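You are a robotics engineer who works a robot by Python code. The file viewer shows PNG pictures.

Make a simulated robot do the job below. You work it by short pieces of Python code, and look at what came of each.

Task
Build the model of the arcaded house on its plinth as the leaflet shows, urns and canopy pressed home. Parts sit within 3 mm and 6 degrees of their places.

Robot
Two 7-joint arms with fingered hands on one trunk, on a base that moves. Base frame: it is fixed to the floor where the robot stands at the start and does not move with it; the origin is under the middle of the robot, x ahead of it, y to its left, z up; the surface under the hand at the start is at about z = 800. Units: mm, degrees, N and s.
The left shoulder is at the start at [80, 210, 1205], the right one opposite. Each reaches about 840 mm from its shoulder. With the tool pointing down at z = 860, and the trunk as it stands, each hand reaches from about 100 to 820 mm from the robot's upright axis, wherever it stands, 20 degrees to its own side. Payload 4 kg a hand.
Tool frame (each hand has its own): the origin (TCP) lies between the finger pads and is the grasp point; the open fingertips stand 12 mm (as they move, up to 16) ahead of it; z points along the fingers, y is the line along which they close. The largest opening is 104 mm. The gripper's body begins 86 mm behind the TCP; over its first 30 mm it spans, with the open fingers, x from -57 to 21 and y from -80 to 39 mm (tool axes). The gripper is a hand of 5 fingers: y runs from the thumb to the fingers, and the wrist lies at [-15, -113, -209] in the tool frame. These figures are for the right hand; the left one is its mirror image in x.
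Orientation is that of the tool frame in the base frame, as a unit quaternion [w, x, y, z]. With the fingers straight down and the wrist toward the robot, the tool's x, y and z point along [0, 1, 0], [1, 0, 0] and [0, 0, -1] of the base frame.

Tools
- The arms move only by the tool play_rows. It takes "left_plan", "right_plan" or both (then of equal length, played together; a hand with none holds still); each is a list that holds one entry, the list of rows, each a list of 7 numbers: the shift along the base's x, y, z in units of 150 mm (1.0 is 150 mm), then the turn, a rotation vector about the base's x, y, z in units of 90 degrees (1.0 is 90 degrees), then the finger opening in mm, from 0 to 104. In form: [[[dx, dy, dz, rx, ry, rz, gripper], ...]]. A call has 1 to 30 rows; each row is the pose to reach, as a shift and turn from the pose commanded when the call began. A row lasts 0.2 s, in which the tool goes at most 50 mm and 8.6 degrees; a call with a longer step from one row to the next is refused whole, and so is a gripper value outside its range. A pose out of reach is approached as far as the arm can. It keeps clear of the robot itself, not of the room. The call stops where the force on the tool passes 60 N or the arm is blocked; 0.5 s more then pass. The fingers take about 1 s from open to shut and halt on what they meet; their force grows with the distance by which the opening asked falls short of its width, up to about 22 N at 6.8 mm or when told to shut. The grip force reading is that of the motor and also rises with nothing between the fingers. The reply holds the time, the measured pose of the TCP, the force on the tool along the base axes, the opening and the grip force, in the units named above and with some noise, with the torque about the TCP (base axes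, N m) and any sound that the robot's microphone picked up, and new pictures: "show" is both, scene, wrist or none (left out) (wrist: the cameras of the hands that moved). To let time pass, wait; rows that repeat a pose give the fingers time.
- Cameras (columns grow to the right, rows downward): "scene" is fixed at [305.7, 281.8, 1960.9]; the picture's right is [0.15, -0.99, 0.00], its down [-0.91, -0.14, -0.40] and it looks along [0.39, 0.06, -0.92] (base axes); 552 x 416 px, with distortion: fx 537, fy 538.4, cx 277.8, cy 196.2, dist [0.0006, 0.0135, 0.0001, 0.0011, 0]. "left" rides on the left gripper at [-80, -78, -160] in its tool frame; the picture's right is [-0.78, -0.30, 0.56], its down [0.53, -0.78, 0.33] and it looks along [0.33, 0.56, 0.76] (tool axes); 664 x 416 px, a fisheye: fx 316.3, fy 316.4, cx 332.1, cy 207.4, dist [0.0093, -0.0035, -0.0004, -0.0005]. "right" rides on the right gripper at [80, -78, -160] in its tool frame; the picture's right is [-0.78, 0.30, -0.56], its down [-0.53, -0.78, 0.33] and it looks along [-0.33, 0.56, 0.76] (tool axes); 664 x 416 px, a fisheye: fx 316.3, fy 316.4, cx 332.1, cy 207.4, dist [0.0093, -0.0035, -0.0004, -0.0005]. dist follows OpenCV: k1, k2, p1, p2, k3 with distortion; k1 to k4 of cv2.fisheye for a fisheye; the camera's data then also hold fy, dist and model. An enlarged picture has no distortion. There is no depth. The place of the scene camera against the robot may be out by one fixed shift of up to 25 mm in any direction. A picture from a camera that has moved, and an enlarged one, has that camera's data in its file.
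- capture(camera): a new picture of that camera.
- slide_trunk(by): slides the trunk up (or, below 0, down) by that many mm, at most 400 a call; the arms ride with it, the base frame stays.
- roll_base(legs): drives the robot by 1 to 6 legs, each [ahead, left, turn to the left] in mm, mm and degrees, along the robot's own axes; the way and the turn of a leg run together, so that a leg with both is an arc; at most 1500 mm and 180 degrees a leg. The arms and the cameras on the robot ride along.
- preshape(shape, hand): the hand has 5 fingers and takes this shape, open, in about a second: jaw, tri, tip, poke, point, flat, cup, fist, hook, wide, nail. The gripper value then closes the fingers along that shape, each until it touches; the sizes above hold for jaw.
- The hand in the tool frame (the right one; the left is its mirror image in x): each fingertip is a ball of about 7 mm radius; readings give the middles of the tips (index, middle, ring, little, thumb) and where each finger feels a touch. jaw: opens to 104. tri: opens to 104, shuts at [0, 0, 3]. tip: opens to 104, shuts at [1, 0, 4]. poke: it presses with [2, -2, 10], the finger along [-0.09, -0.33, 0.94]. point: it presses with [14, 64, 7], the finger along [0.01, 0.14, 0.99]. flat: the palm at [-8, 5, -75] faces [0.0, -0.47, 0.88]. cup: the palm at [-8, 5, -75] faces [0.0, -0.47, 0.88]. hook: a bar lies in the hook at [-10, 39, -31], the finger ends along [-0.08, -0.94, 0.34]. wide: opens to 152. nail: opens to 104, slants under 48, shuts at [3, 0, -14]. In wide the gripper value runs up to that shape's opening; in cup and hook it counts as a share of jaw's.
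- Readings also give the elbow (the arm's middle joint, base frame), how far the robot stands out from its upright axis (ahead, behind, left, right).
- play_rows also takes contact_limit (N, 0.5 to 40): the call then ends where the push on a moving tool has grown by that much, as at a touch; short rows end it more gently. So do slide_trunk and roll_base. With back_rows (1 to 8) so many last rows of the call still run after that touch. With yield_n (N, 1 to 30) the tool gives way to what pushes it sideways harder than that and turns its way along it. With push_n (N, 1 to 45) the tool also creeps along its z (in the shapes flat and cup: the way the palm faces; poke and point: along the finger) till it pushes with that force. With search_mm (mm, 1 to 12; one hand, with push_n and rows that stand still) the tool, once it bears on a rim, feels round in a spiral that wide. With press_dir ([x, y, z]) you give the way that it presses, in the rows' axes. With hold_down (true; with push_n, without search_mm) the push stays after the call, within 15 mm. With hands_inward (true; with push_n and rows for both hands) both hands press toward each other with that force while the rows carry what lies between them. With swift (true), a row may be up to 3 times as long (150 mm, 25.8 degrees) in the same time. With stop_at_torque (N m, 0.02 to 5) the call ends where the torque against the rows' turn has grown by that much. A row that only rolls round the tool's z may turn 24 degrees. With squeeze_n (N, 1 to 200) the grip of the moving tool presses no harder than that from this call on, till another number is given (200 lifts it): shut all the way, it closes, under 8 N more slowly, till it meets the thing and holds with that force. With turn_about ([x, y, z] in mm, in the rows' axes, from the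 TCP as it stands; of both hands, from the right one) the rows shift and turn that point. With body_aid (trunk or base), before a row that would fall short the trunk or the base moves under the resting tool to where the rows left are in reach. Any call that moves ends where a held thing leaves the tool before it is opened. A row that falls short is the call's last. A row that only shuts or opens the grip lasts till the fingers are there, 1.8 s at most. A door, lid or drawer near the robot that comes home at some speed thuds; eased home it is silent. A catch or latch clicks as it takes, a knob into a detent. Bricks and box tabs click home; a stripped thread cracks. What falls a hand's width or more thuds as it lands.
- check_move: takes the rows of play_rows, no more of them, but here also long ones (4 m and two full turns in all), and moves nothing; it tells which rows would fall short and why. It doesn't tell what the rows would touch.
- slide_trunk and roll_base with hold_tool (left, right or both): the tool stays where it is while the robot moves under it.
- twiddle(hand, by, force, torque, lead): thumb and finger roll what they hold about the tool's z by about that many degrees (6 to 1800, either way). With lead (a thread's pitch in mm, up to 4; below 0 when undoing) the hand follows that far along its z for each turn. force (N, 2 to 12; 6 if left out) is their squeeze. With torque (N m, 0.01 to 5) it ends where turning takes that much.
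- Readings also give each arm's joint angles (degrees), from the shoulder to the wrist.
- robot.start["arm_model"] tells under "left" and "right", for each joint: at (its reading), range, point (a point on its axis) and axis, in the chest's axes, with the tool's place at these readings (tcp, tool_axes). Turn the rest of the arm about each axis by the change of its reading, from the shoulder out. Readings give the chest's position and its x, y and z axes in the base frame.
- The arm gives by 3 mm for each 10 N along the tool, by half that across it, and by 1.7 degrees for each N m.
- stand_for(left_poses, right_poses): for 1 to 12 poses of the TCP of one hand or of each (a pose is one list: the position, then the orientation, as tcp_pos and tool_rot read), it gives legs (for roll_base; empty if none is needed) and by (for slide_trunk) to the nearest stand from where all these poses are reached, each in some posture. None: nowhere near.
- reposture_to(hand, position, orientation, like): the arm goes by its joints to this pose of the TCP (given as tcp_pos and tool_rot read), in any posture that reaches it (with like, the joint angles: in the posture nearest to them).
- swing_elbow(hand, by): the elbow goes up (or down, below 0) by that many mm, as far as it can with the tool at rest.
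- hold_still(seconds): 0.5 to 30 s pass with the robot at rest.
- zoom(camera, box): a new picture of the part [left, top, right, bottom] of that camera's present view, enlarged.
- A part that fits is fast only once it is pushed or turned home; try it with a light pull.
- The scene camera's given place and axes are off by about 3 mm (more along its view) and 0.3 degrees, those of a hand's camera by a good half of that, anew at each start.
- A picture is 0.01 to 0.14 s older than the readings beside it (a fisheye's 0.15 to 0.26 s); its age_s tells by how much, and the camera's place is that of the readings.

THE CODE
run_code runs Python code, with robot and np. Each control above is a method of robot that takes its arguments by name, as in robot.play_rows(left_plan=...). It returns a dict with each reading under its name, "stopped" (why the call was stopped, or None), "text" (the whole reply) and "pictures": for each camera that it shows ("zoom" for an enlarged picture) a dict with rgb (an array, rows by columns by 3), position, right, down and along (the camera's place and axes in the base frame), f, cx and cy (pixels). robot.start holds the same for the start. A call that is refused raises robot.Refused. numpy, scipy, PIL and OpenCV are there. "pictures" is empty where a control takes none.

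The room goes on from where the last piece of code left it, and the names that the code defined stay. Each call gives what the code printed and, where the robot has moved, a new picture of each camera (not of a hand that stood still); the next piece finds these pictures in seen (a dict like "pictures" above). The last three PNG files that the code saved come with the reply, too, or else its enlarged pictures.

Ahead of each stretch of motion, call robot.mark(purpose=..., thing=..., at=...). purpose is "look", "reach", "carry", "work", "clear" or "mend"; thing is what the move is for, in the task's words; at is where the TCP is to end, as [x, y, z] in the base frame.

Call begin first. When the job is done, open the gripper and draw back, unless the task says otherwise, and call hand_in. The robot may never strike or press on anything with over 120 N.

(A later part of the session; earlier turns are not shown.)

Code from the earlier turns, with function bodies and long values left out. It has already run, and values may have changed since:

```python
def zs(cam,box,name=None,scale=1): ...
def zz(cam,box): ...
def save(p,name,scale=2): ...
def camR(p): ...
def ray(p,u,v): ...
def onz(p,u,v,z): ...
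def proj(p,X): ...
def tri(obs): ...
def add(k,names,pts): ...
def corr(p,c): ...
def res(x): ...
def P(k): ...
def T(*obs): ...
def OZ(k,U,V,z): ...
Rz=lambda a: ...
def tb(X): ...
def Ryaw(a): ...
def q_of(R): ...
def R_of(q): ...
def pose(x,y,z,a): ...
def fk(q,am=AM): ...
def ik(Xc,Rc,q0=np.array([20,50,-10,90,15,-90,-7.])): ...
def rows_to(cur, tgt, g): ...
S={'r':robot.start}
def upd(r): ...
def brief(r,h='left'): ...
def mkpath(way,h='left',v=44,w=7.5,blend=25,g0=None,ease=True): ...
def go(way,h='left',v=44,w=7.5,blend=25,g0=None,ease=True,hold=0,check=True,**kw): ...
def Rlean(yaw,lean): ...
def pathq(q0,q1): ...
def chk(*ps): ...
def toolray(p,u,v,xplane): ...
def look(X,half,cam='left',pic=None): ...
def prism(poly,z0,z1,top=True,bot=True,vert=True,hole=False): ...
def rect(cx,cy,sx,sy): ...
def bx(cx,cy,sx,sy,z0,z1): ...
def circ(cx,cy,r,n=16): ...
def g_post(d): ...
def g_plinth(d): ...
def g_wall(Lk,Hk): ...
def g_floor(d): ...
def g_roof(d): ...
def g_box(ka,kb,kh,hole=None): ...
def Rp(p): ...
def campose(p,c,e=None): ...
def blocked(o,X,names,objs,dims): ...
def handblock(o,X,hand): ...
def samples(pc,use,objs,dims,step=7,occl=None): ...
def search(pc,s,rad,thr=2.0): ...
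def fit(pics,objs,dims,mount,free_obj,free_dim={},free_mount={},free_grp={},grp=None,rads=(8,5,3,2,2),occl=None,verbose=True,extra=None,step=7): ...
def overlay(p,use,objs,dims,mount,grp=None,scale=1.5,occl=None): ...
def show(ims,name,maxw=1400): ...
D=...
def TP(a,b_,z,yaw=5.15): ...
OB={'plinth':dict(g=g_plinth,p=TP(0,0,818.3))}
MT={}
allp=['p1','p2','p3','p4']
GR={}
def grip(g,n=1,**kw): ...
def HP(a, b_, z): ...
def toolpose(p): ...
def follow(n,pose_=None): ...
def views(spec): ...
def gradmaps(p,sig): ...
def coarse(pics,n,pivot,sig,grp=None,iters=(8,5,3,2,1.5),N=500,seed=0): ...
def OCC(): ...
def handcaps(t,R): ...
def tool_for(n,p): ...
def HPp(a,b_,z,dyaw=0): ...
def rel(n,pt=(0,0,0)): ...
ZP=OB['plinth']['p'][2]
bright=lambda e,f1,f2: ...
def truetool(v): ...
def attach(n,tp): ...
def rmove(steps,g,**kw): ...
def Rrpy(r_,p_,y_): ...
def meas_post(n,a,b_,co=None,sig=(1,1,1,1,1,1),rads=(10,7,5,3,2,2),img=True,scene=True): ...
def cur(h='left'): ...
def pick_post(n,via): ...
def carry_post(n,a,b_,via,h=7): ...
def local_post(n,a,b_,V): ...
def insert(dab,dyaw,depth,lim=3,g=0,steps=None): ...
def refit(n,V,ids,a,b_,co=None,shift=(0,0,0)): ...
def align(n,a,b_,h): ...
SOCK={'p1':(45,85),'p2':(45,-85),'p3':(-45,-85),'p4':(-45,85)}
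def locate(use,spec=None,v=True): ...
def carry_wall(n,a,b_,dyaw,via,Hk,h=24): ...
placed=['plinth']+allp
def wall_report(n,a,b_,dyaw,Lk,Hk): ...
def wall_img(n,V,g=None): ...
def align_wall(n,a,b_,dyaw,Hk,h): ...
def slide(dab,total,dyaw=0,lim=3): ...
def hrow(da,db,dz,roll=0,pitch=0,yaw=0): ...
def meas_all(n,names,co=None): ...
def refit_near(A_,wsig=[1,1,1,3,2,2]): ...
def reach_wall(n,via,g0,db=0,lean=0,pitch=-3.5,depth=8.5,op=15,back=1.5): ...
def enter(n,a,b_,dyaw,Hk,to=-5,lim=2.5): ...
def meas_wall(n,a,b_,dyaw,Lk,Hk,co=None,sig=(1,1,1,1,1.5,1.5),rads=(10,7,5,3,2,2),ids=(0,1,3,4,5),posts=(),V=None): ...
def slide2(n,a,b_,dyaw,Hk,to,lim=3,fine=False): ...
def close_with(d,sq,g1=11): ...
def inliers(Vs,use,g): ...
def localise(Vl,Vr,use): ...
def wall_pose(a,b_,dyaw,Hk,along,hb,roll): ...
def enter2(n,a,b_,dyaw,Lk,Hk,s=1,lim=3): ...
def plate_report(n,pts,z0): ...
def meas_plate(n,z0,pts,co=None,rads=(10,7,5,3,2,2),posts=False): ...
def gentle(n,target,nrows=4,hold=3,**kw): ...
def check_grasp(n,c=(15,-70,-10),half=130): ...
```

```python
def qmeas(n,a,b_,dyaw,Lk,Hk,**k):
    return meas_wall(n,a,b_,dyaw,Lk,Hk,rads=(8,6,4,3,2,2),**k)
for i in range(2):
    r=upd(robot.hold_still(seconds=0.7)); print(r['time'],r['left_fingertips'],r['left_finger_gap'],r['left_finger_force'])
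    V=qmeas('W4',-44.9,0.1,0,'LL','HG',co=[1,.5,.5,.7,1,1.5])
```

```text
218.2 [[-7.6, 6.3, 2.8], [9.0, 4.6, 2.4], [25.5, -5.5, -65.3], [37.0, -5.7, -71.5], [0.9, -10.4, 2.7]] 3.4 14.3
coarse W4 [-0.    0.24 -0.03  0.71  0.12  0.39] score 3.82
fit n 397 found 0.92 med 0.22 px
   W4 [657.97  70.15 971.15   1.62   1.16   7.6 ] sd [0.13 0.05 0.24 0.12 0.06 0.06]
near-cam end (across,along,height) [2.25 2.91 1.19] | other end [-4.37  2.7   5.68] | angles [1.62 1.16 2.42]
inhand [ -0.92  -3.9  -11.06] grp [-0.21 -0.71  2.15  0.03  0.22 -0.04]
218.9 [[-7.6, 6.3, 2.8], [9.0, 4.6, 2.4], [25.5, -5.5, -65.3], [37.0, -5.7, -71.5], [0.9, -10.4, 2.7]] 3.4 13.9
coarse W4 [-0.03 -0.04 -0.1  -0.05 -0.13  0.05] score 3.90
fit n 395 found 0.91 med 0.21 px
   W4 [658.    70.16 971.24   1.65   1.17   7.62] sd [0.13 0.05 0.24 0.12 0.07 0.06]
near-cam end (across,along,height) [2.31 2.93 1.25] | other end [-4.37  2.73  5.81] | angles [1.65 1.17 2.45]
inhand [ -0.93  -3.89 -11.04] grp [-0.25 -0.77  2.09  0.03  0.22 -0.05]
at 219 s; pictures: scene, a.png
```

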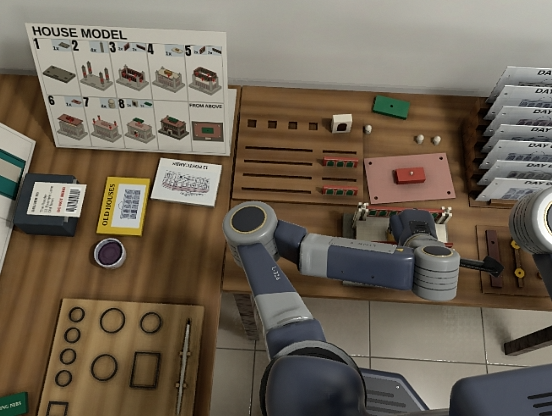

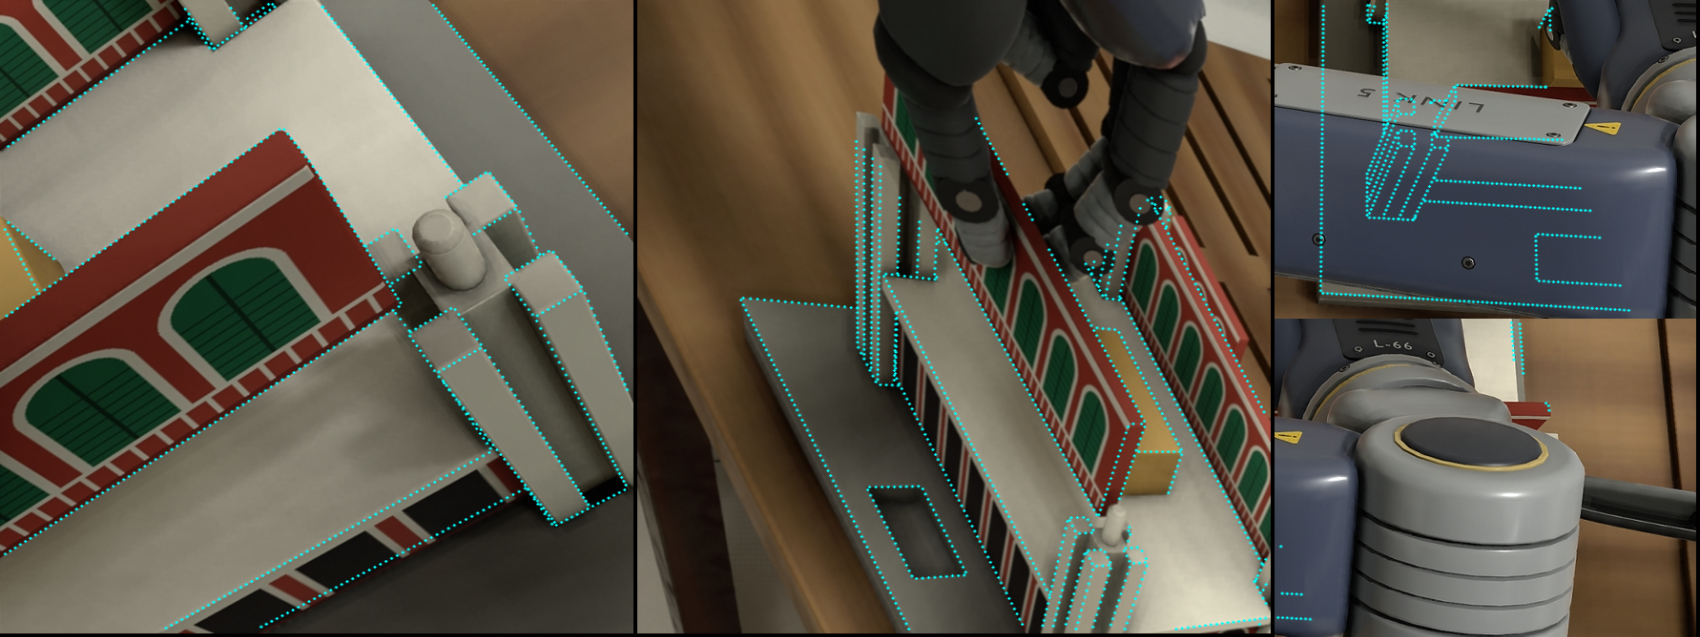

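```python
Vx,tp=views([('right',HP(-45,85,925),22),('right',HP(-45,-85,925),26),('left',HP(-45,85,900),60),('left',HP(-45,-85,922),30)])
for v in Vx: v['grp']=[w['grp'] for w in V if w['cam']==v['cam']][0]
show([overlay(v,['W4','p3','p4'],OB,D,MT,GR,scale=.8) for v in Vx],'a.png',2200)
show([v['rgb'] for v in Vx[:2]],'b.png',1400)
```

```text
at 219 s; pictures: b.png
```

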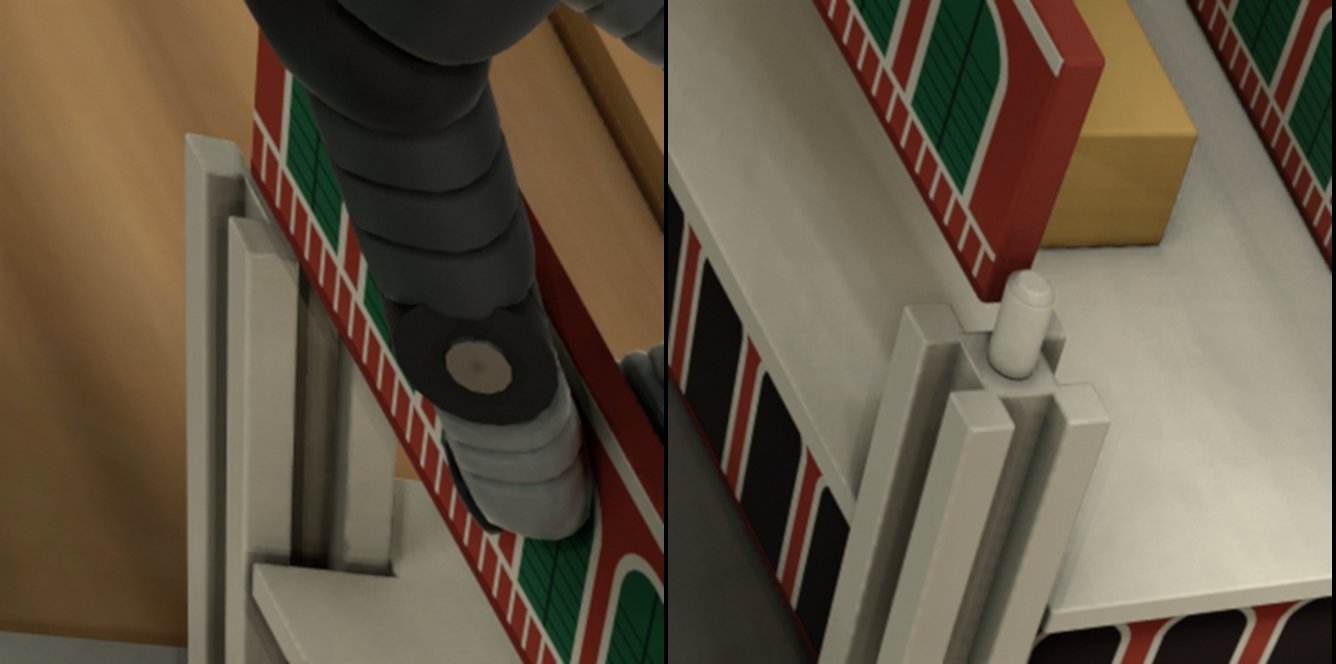

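```python
r=gentle('W4',HPp(-44.9,0.0,ZP+102.5+4+D['HG'],0),nrows=5,hold=4)
print(r['left_fingertips'])
V=qmeas('W4',-44.9,0.1,0,'LL','HG',co=[1,.5,.5,.7,1,1.5])
```

```text
corr [ 0.5  -2.11  0.56 -1.51 -1.34 -2.43]
t 220.8 stop None | rpy [-1.17 -1.93  1.88] | tcp_pos=[661.4, 69.4, 961.5] contact_force=[-0.2, 0.3, 0.1] moment=[-0.02, 0.02, 0.03] finger_gap=3.4 finger_force=14.4 joint angles=[23.6, 69.8, -88.0, 122.5, 33.6, -103.9, 89.5]
   >> left_touch: [[-7.9, 2.0, 3.0], [9.2, -0.1, 3.5], -, -, [1.2, -4.7, 2.9]]
[[-7.6, 6.3, 2.8], [9.0, 4.6, 2.4], [25.5, -5.5, -65.3], [37.0, -5.7, -71.5], [0.9, -10.4, 2.7]]
coarse W4 [ 0.07 -0.06 -0.33  0.1   0.03  0.17] score 3.77
fit n 399 found 0.91 med 0.17 px
   W4 [658.3   67.22 971.72  -0.01  -0.19   5.48] sd [0.13 0.05 0.22 0.11 0.06 0.06]
near-cam end (across,along,height) [ 0.56 -1.39  3.99] | other end [-0.28 -1.39  3.97] | angles [-0.01 -0.19  0.3 ]
inhand [ -0.9   -3.35 -10.  ] grp [-0.38 -0.44  0.45  0.11  0.18  0.03]
at 221 s; pictures: scene, left, a.png
```

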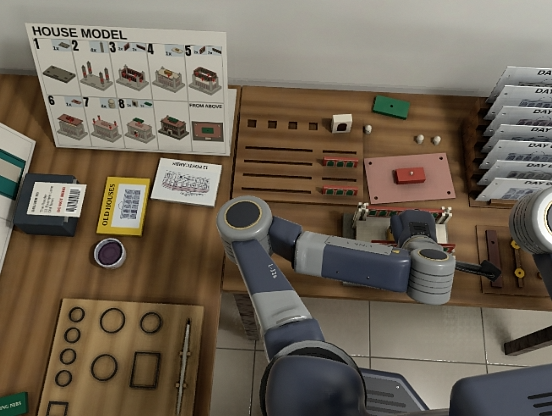

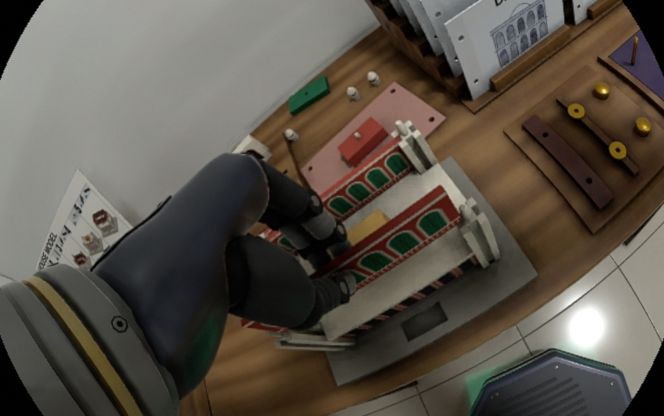

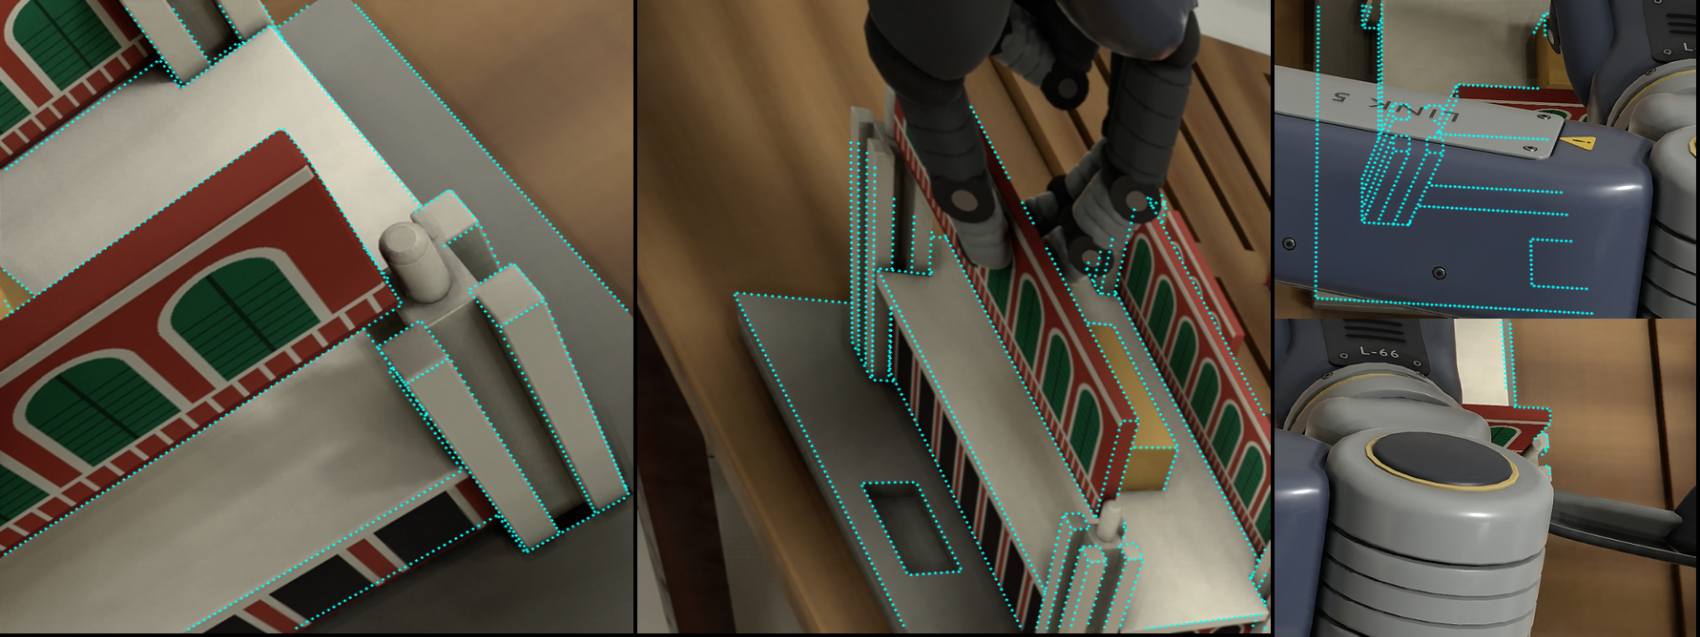

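```python
r=enter2('W4',-44.9,0.1,0,'LL','HG')
V=meas_wall('W4',-44.9,0.1,0,'LL','HG',co=[.7,.7,.7,1.5,1,1],posts=('p3','p4'))
```

```text
t 223.4 stop None | rpy [-0.83 -1.45  1.47] | tcp_pos=[661.1, 70.9, 950.8] contact_force=[-0.7, -0.9, 0.8] moment=[0.01, 0.01, 0.02] finger_gap=2.4 finger_force=14.2 joint angles=[24.8, 68.6, -89.9, 122.1, 32.1, -102.5, 88.9]
   >> left_touch: [[-7.8, 0.9, 2.2], [7.4, 0.1, 3.9], -, -, [1.5, -4.9, 3.5]]
coarse W4 [-0.19 -0.39 -0.06 -0.99  0.55 -0.57] score 3.73
fit n 383 found 0.91 med 0.15 px
   W4 [658.53  68.93 961.42  -1.04   0.85   4.42] sd [0.14 0.04 0.25 0.13 0.06 0.07]
coarse p3 [ 0.01 -0.11 -0.06 -0.02 -0.3   0.11] score 3.22
   p3 [-45.62 -85.07 102.43] [ 0.02 -0.2  -0.3 ]
coarse p4 [-0.02  0.01  0.07 -0.56  0.12  0.16] score 1.91
   p4 [-44.54  86.57 102.41] [-0.73  0.37  0.5 ]
near-cam end (across,along,height) [-1.34 -0.51 -4.86] | other end [ 0.7  -0.55 -7.75] | angles [-1.04  0.85 -0.75]
inhand [-1.11 -3.29 -9.57] grp [ 0.43 -0.69  0.11  0.1   0.18 -0.05]
at 223 s; pictures: scene, left, a.png
```

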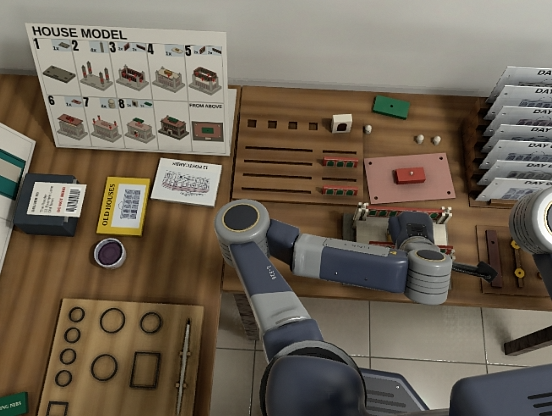

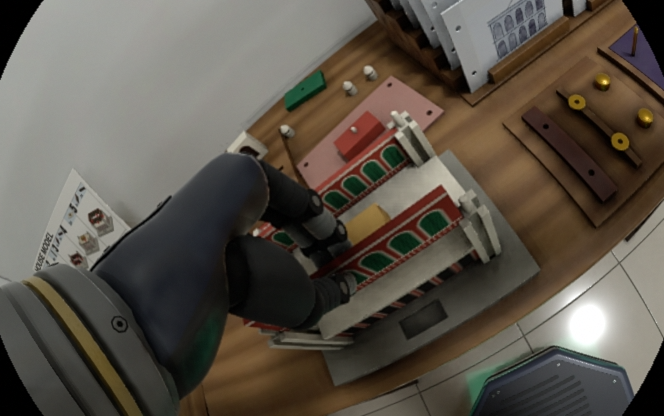

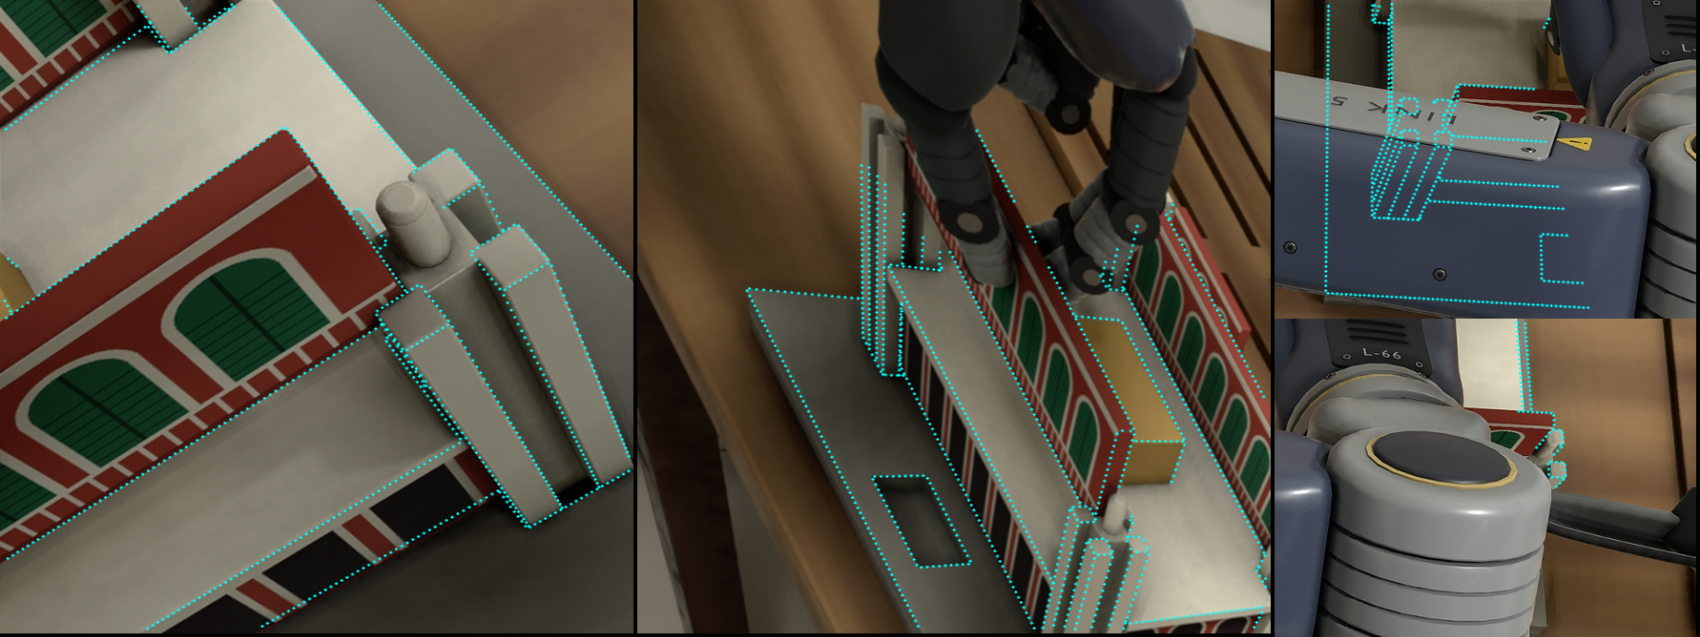

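```python
r=slide2('W4',-44.9,0.1,0,'HG',56,fine=True)
V=meas_wall('W4',-44.9,0.1,0,'LL','HG',co=[.7,.7,1.5,1.5,1,1],posts=('p3',))
```

```text
corr [-0.23 -0.09  0.08] [ 1.11 -0.76  0.75]
t 226.4 stop stopped in row 12 (left hand): the force on the tool changed by as much as was asked; the commanded pose now lies on the row's line, as far along as the tool got | rpy [ 0.12 -2.27  1.94] | tcp_pos=[660.4, 70.0, 911.6] contact_force=[0.4, 0.5, 1.0] moment=[-0.01, 0.0, 0.0] finger_gap=4.4 finger_force=14.2 joint angles=[25.4, 65.2, -98.0, 119.7, 24.9, -98.8, 91.6]
   >> left_touch: [[-7.2, 1.3, 1.8], [7.5, 0.2, 3.4], -, -, [0.9, -5.7, 2.8]]
went down 40.324921564241095
coarse W4 [ 0.09  0.24  0.45 -0.3   0.08 -0.17] score 4.11
fit n 294 found 0.94 med 0.23 px
   W4 [658.58  68.84 920.98   0.23   0.04   4.98] sd [0.23 0.06 0.42 0.38 0.11 0.19]
coarse p3 [ 0.03 -0.05 -0.07  0.06 -0.33  0.17] score 3.47
   p3 [-45.6  -85.11 102.22] [-0.01 -0.24 -0.15]
near-cam end (across,along,height) [  0.11   0.38 -47.09] | other end [  0.65   0.38 -46.43] | angles [ 0.23  0.04 -0.2 ]
inhand [-0.66 -3.01 -9.81] grp [ 0.73  0.53  1.36  0.26 -0.07 -0.01]
at 226 s; pictures: scene, left, a.png
```

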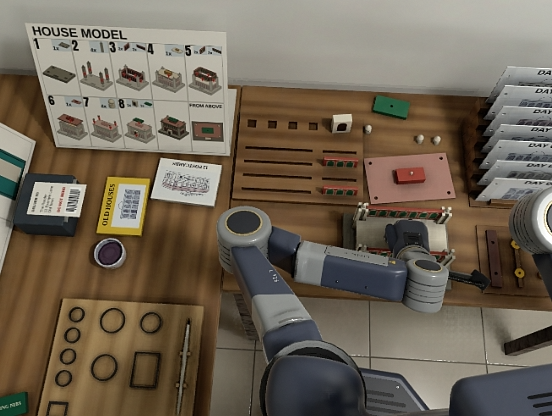

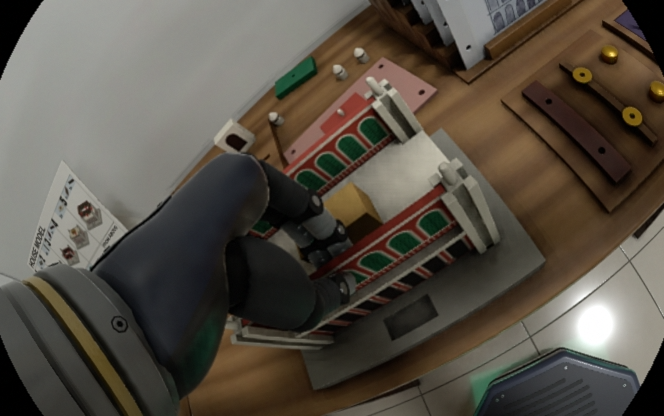

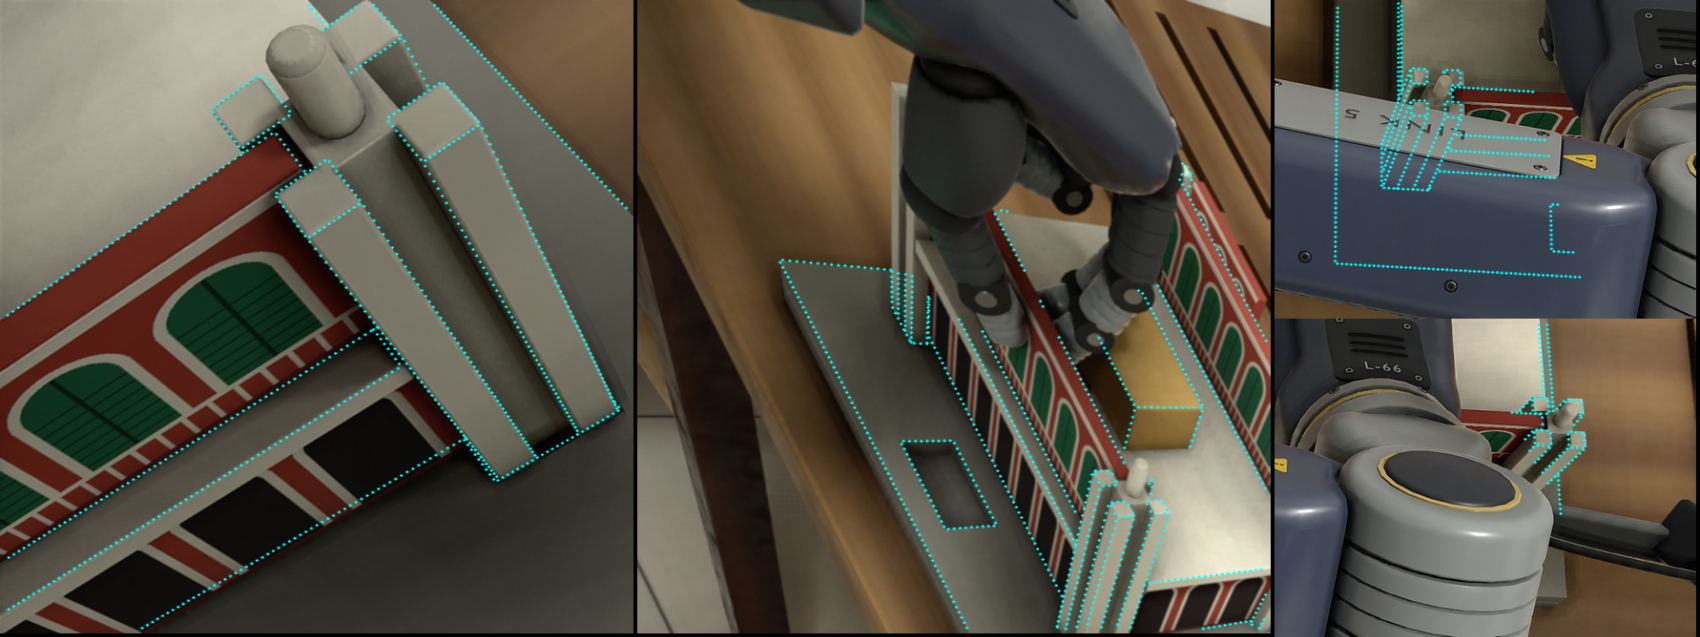

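```python
robot.mark(purpose='clear',thing='near green wall',at=[661,72,965])
grip(17)
OB['W4']['p'][:]=HPp(-44.9,0.1,ZP+56+D['HG']); placed.append('W4')
for pn in allp: OB[pn]['p'][:]=HPp(*SOCK[pn],ZP-10+D['pL'])
t,R=cur()
r=reach_wall('w1',via=[(t+[0,0,30],R,17),(t+[3,4,66],R,19),(np.array([790,190,975.]),None,19)],g0=17,pitch=-3,depth=10,op=19,back=0)
X=check_grasp('w1',c=(15,-40,-10))
```

```text
t 227.9 stop None | rpy [ 0.12 -2.27  1.94] | tcp_pos=[660.4, 69.8, 911.5] contact_force=[0.3, -0.7, -0.7] moment=[-0.01, 0.0, -0.02] finger_gap=17.9 finger_force=0.0 joint angles=[25.4, 65.2, -98.0, 119.7, 24.9, -98.8, 91.6]
   tips [-9.6, 15.9, 4.1] [-0.1, -15.9, 3.1]
t 231.3 stop None | rpy [-0.15 -3.08  5.52] | tcp_pos=[810.3, 207.6, 843.3] contact_force=[-0.4, 0.2, -0.6] moment=[-0.01, -0.02, -0.01] finger_gap=19.8 finger_force=0.1 joint angles=[48.4, 60.0, -96.6, 94.5, 24.2, -64.9, 63.5]
fit n 42 found 1.00 med 0.36 px
   w1 [811.35 208.33 849.88   0.     0.     5.18] sd [0.22 0.19 0.3  0.26]
pinch rel. to wall top centre [  0.23   0.49 -11.96] grp [ 1.55  1.44  1.47  0.19 -0.1  -0.03]
at 231 s; pictures: scene, left, a.png
```

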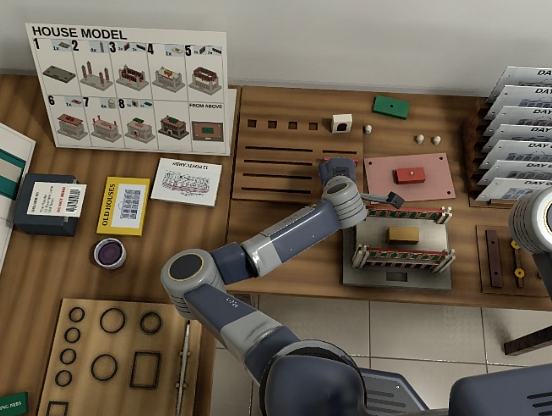

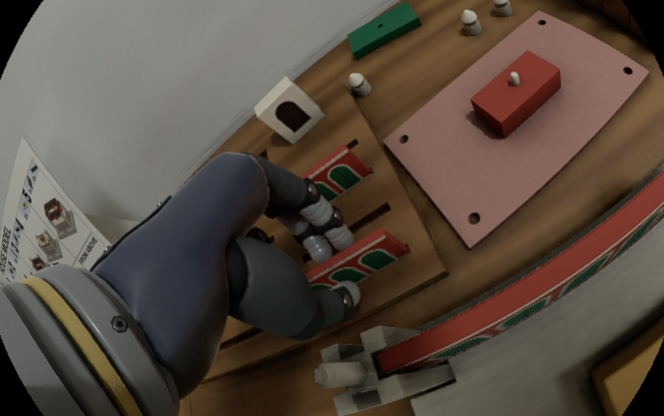

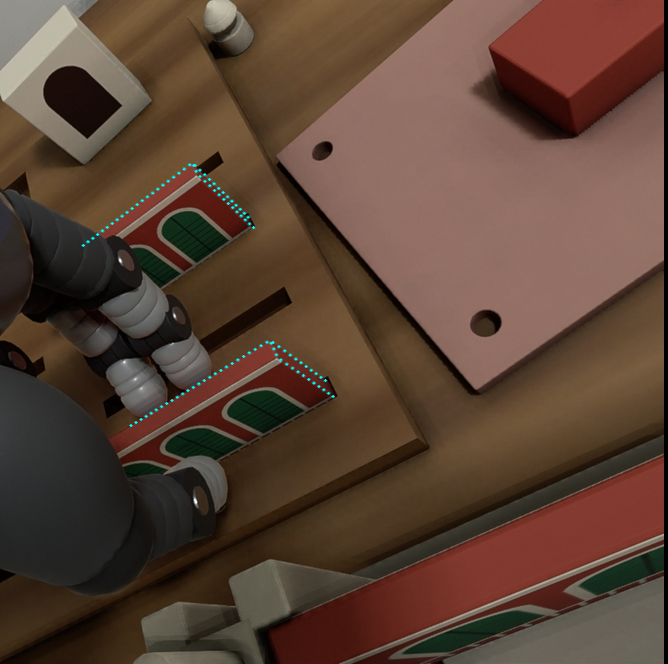

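```python
r=close_with((0,0,0),13)
r=carry_wall('w1',0.2,-85.2,-90,[(np.array([806,202,995.]),.2),(np.array([750,70,1003.]),.72)],'HG',h=22)
V=meas_wall('w1',0.2,-85.2,-90,'LS','HG',co=[1.5,1,1,1.5,3,2])
```

```text
t 233.5 stop None | rpy [-0.15 -3.08  5.52] | tcp_pos=[810.5, 207.7, 843.4] contact_force=[0.0, 0.1, 0.3] moment=[0.01, 0.01, -0.01] finger_gap=0.1 finger_force=13.1 joint angles=[48.4, 60.0, -96.6, 94.5, 24.2, -65.0, 63.4]
   >> left_touch: [[-9.4, 2.9, 3.7], [7.6, 1.9, 3.8], -, -, [-0.4, -4.2, 3.1]]
t 238.1 stop None | rpy [ -0.28  -3.2  -84.26] | tcp_pos=[711.4, -14.8, 982.3] contact_force=[0.6, -0.6, -0.1] moment=[0.0, 0.0, 0.0] finger_gap=0.1 finger_force=13.0 joint angles=[25.3, 74.8, -77.9, 91.0, 90.1, -64.6, -23.8]
   >> left_touch: [[-9.1, 2.2, 4.3], [8.8, 1.6, 4.1], -, -, [-0.8, -3.6, 2.4]]
coarse w1 [ 0.87  1.04  1.33 -0.87  1.96  1.65] score 3.35
fit n 438 found 0.92 med 0.34 px
   w1 [712.28 -14.16 991.02  -2.07  -1.21 -82.92] sd [0.05 0.07 0.09 0.1  0.06 0.1 ]
near-cam end (across,along,height) [ 4.3  -0.26 24.74] | other end [ 1.74 -0.35 21.9 ] | angles [-2.07 -1.21  1.91]
inhand [ 1.11 -2.04 -7.82] grp [-0.18 -2.17  0.68  0.24 -0.12 -0.1 ]
at 238 s; pictures: scene, left, a.png
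```

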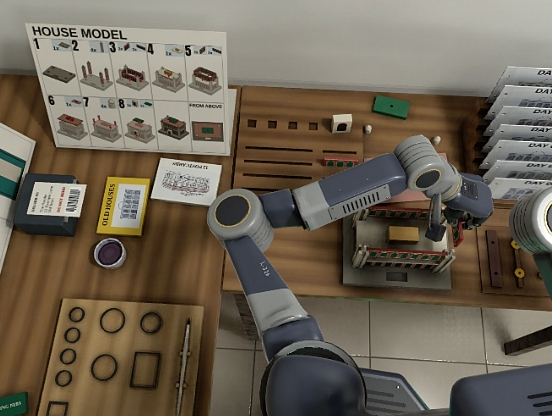

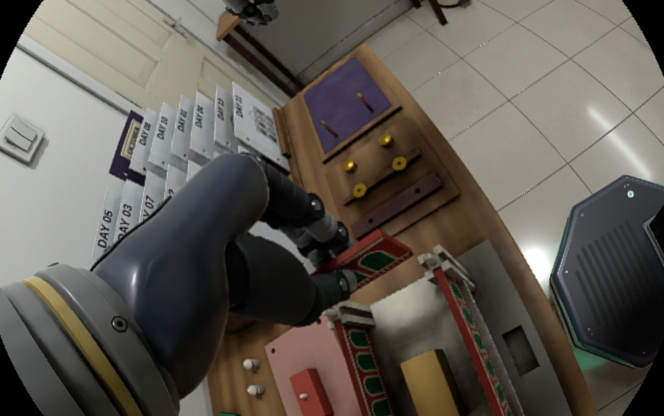

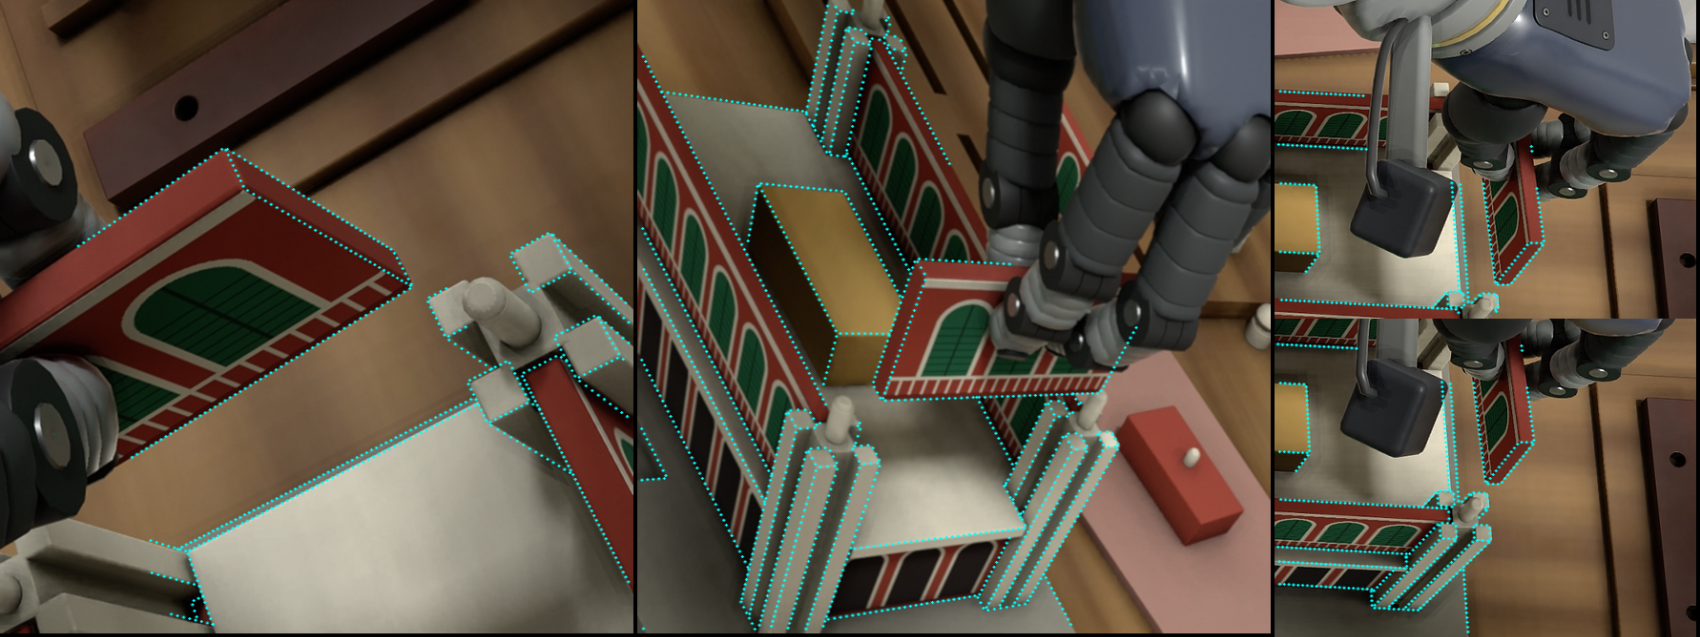

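```python
r=align_wall('w1',0.2,-85.2,-90,'HG',4)
V=meas_wall('w1',0.2,-85.2,-90,'LS','HG',rads=(6,4,3,2,2),posts=('p2','p3'))
z1=zz('left',[290,40,470,240]); z2=zz('left',[170,0,330,110])
show([z1['rgb'],z2['rgb']],'b.png',1700)
```

```text
t 239.5 stop None | rpy [  1.99  -2.24 -86.26] | tcp_pos=[711.4, -12.3, 962.6] contact_force=[0.2, 0.9, -0.2] moment=[0.0, 0.01, -0.03] finger_gap=0.1 finger_force=13.2 joint angles=[25.6, 73.5, -80.7, 91.5, 88.0, -62.6, -26.2]
   >> left_touch: [[-9.5, 2.3, 3.8], [8.5, 2.4, 4.8], -, -, [0.3, -4.2, 2.6]]
fit n 427 found 0.89 med 0.27 px
   w1 [710.95 -12.22 970.95   0.19  -0.25 -84.83] sd [0.05 0.06 0.08 0.1  0.06 0.09]
coarse p2 [ 0.04  0.03 -0.    0.04  0.18 -0.08] score 3.49
   p2 [ 45.12 -85.02 102.41] [-0.07  0.   -0.53]
coarse p3 [-0.03 -0.01 -0.03 -0.03 -0.18  0.23] score 3.22
   p3 [-45.38 -84.87 102.38] [-0.06 -0.05  0.22]
near-cam end (across,along,height) [0.15 0.3  3.09] | other end [0.14 0.3  3.35] | angles [ 0.19 -0.25  0.  ]
inhand [ 0.99 -2.25 -8.15] grp [ 0.41 -2.    0.33  0.18 -0.14 -0.07]
at 240 s; pictures: scene, left, a.png, b.png
```

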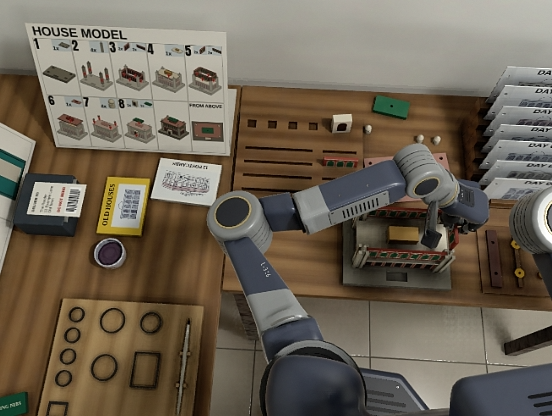

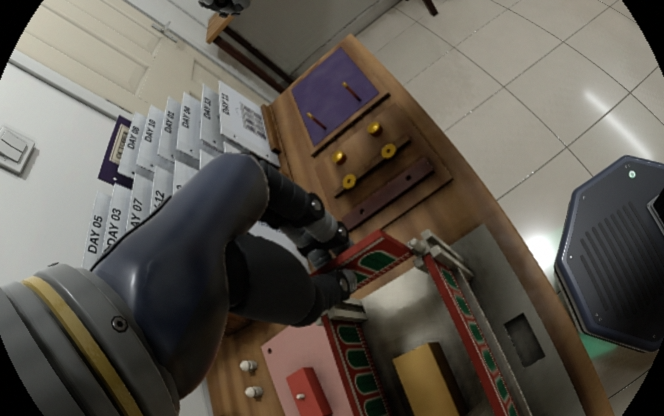

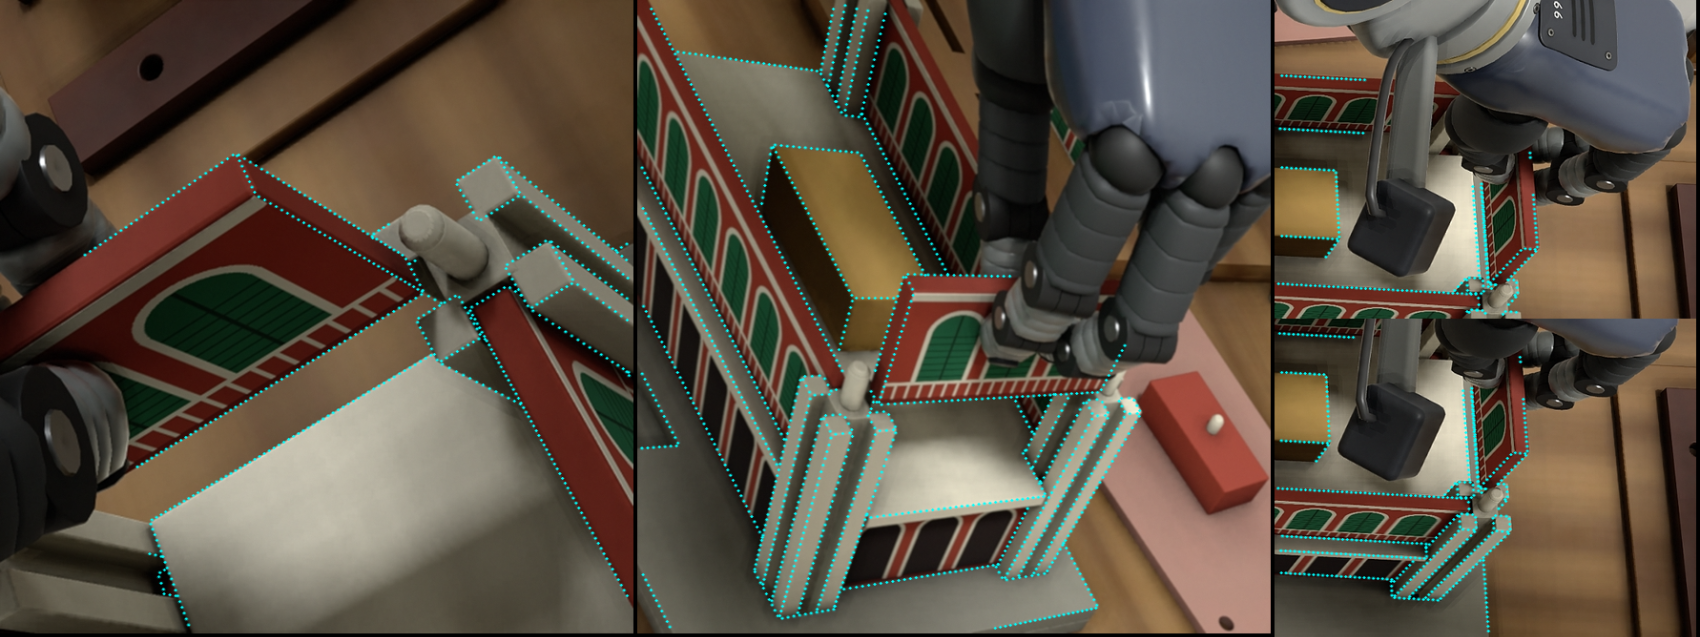

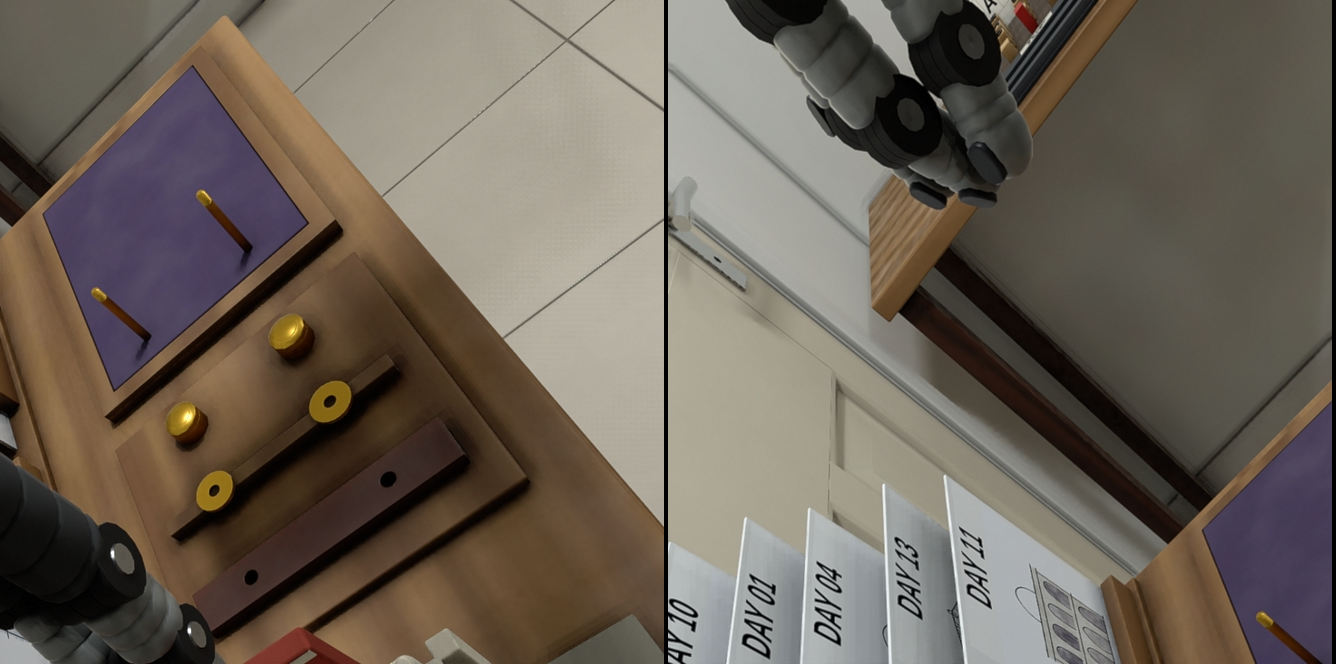

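```python
r=enter2('w1',0.2,-85.2,-90,'LS','HG')
V=meas_wall('w1',0.2,-85.2,-90,'LS','HG',co=[.7,.7,.7,1.5,1,1],posts=('p2','p3'))
```

```text
t 242.1 stop None | rpy [  1.33  -1.65 -86.46] | tcp_pos=[710.7, -11.8, 953.2] contact_force=[-0.1, 0.0, 0.8] moment=[0.02, 0.01, 0.01] finger_gap=0.1 finger_force=12.9 joint angles=[25.3, 72.5, -81.3, 90.8, 87.4, -62.8, -26.8]
   >> left_touch: [[-8.9, 2.5, 4.0], [8.6, 2.1, 3.6], -, -, [0.3, -3.6, 3.2]]
coarse w1 [-0.05  0.03  0.04 -0.18 -0.27  0.32] score 3.55
fit n 355 found 0.94 med 0.33 px
   w1 [710.37 -11.58 961.05  -0.19   0.24 -84.72] sd [0.05 0.07 0.08 0.12 0.07 0.12]
coarse p2 [0.08 0.01 0.05 0.02 0.11 0.12] score 3.64
   p2 [ 45.2  -84.88 102.39] [-0.14  0.03 -0.39]
coarse p3 [ 0.06 -0.01  0.01 -0.03 -0.23  0.12] score 3.29
   p3 [-45.34 -84.85 102.37] [-0.02 -0.11  0.53]
near-cam end (across,along,height) [-0.85 -0.52 -6.55] | other end [-1.   -0.52 -6.82] | angles [-0.19  0.24  0.11]
inhand [ 1.02 -2.31 -8.15] grp [-0.93 -0.5   1.72  0.2  -0.09 -0.01]
at 242 s; pictures: scene, left, a.png
```

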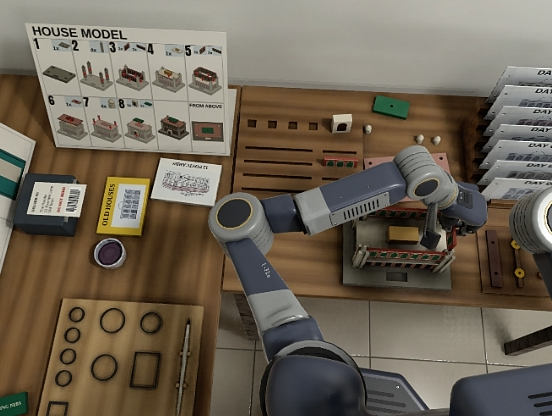

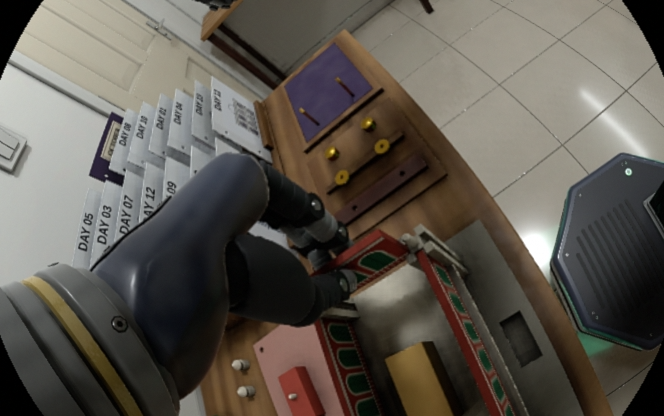

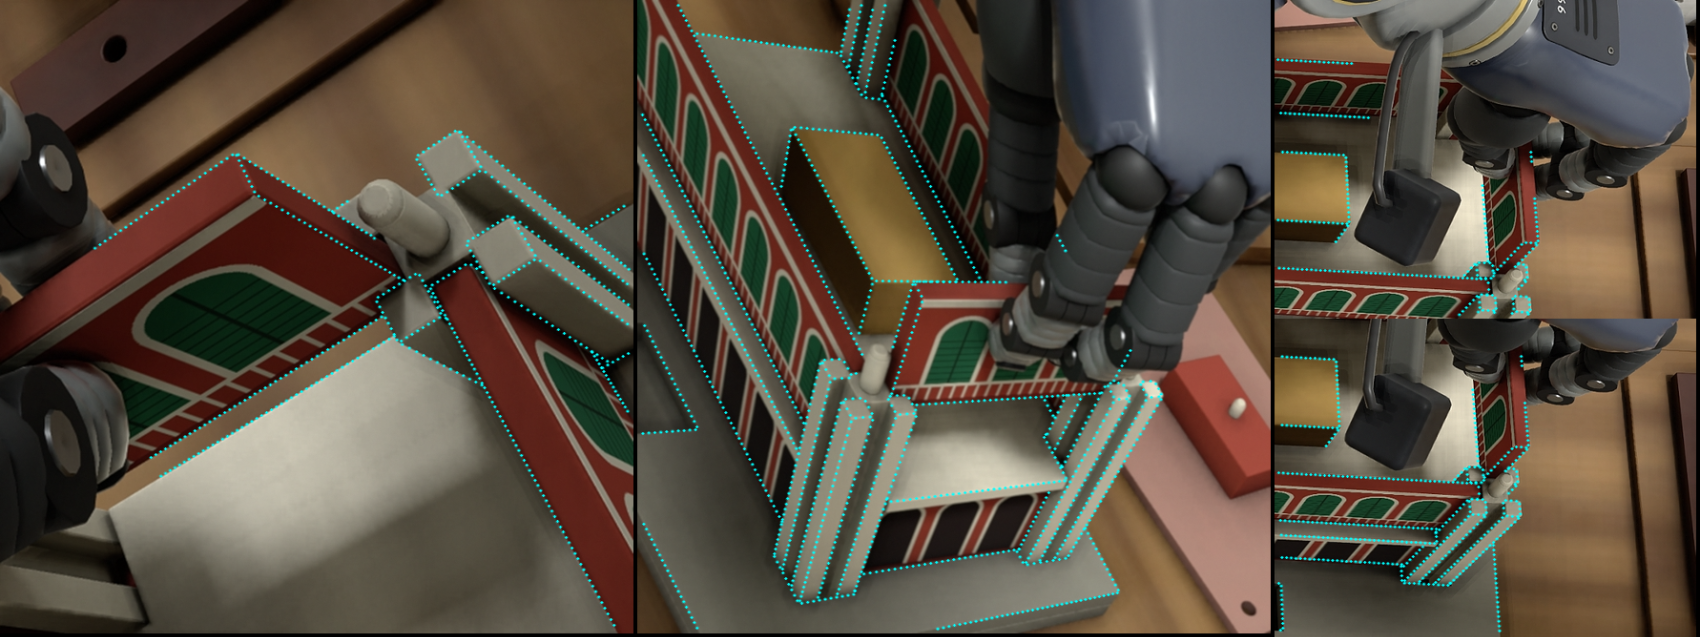

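```python
r=slide2('w1',0.2,-85.2,-90,'HG',56,fine=True)
V=meas_wall('w1',0.2,-85.2,-90,'LS','HG',co=[.7,.7,1.5,1.5,1,1],posts=('p2','p3'))
```

```text
corr [ 0.46 -0.73  0.01] [-0.22 -0.21 -0.11]
t 245.1 stop stopped in row 12 (left hand): the force on the tool changed by as much as was asked; the commanded pose now lies on the row's line, as far along as the tool got | rpy [  1.89  -1.9  -86.36] | tcp_pos=[710.8, -13.3, 913.4] contact_force=[0.2, -0.3, 0.6] moment=[-0.04, 0.01, -0.04] finger_gap=0.1 finger_force=13.6 joint angles=[25.8, 68.6, -84.9, 89.2, 84.7, -58.6, -29.5]
   >> left_touch: [[-9.6, 1.6, 3.9], [8.9, 1.3, 3.2], -, -, [-0.1, -4.2, 3.0]]
went down 39.54422796156007
coarse w1 [ 0.56 -0.13 -1.12  2.23 -0.06 -0.16] score 3.23
fit n 171 found 0.82 med 0.36 px
   w1 [712.04 -13.78 920.87  -0.09   1.61 -85.06] sd [0.1  0.15 0.26 0.55 0.1  0.3 ]
coarse p2 [ 0.01 -0.01  0.02  1.53 -0.19 -0.08] score 3.25
   p2 [ 44.34 -87.79 102.36] [ 1.38 -0.37 -0.22]
coarse p3 [-0.01 -0.05 -0.03  0.48 -0.08  0.36] score 3.46
   p3 [-45.14 -86.09 101.98] [0.53 0.02 0.1 ]
near-cam end (across,along,height) [  0.17   1.03 -46.79] | other end [  0.48   1.03 -46.91] | angles [-0.09  1.61 -0.23]
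inhand [ 1.24 -1.88 -6.95] grp [ 0.35  0.    1.55  0.29 -0.33 -0.07]
at 245 s; pictures: scene, left, a.png
```

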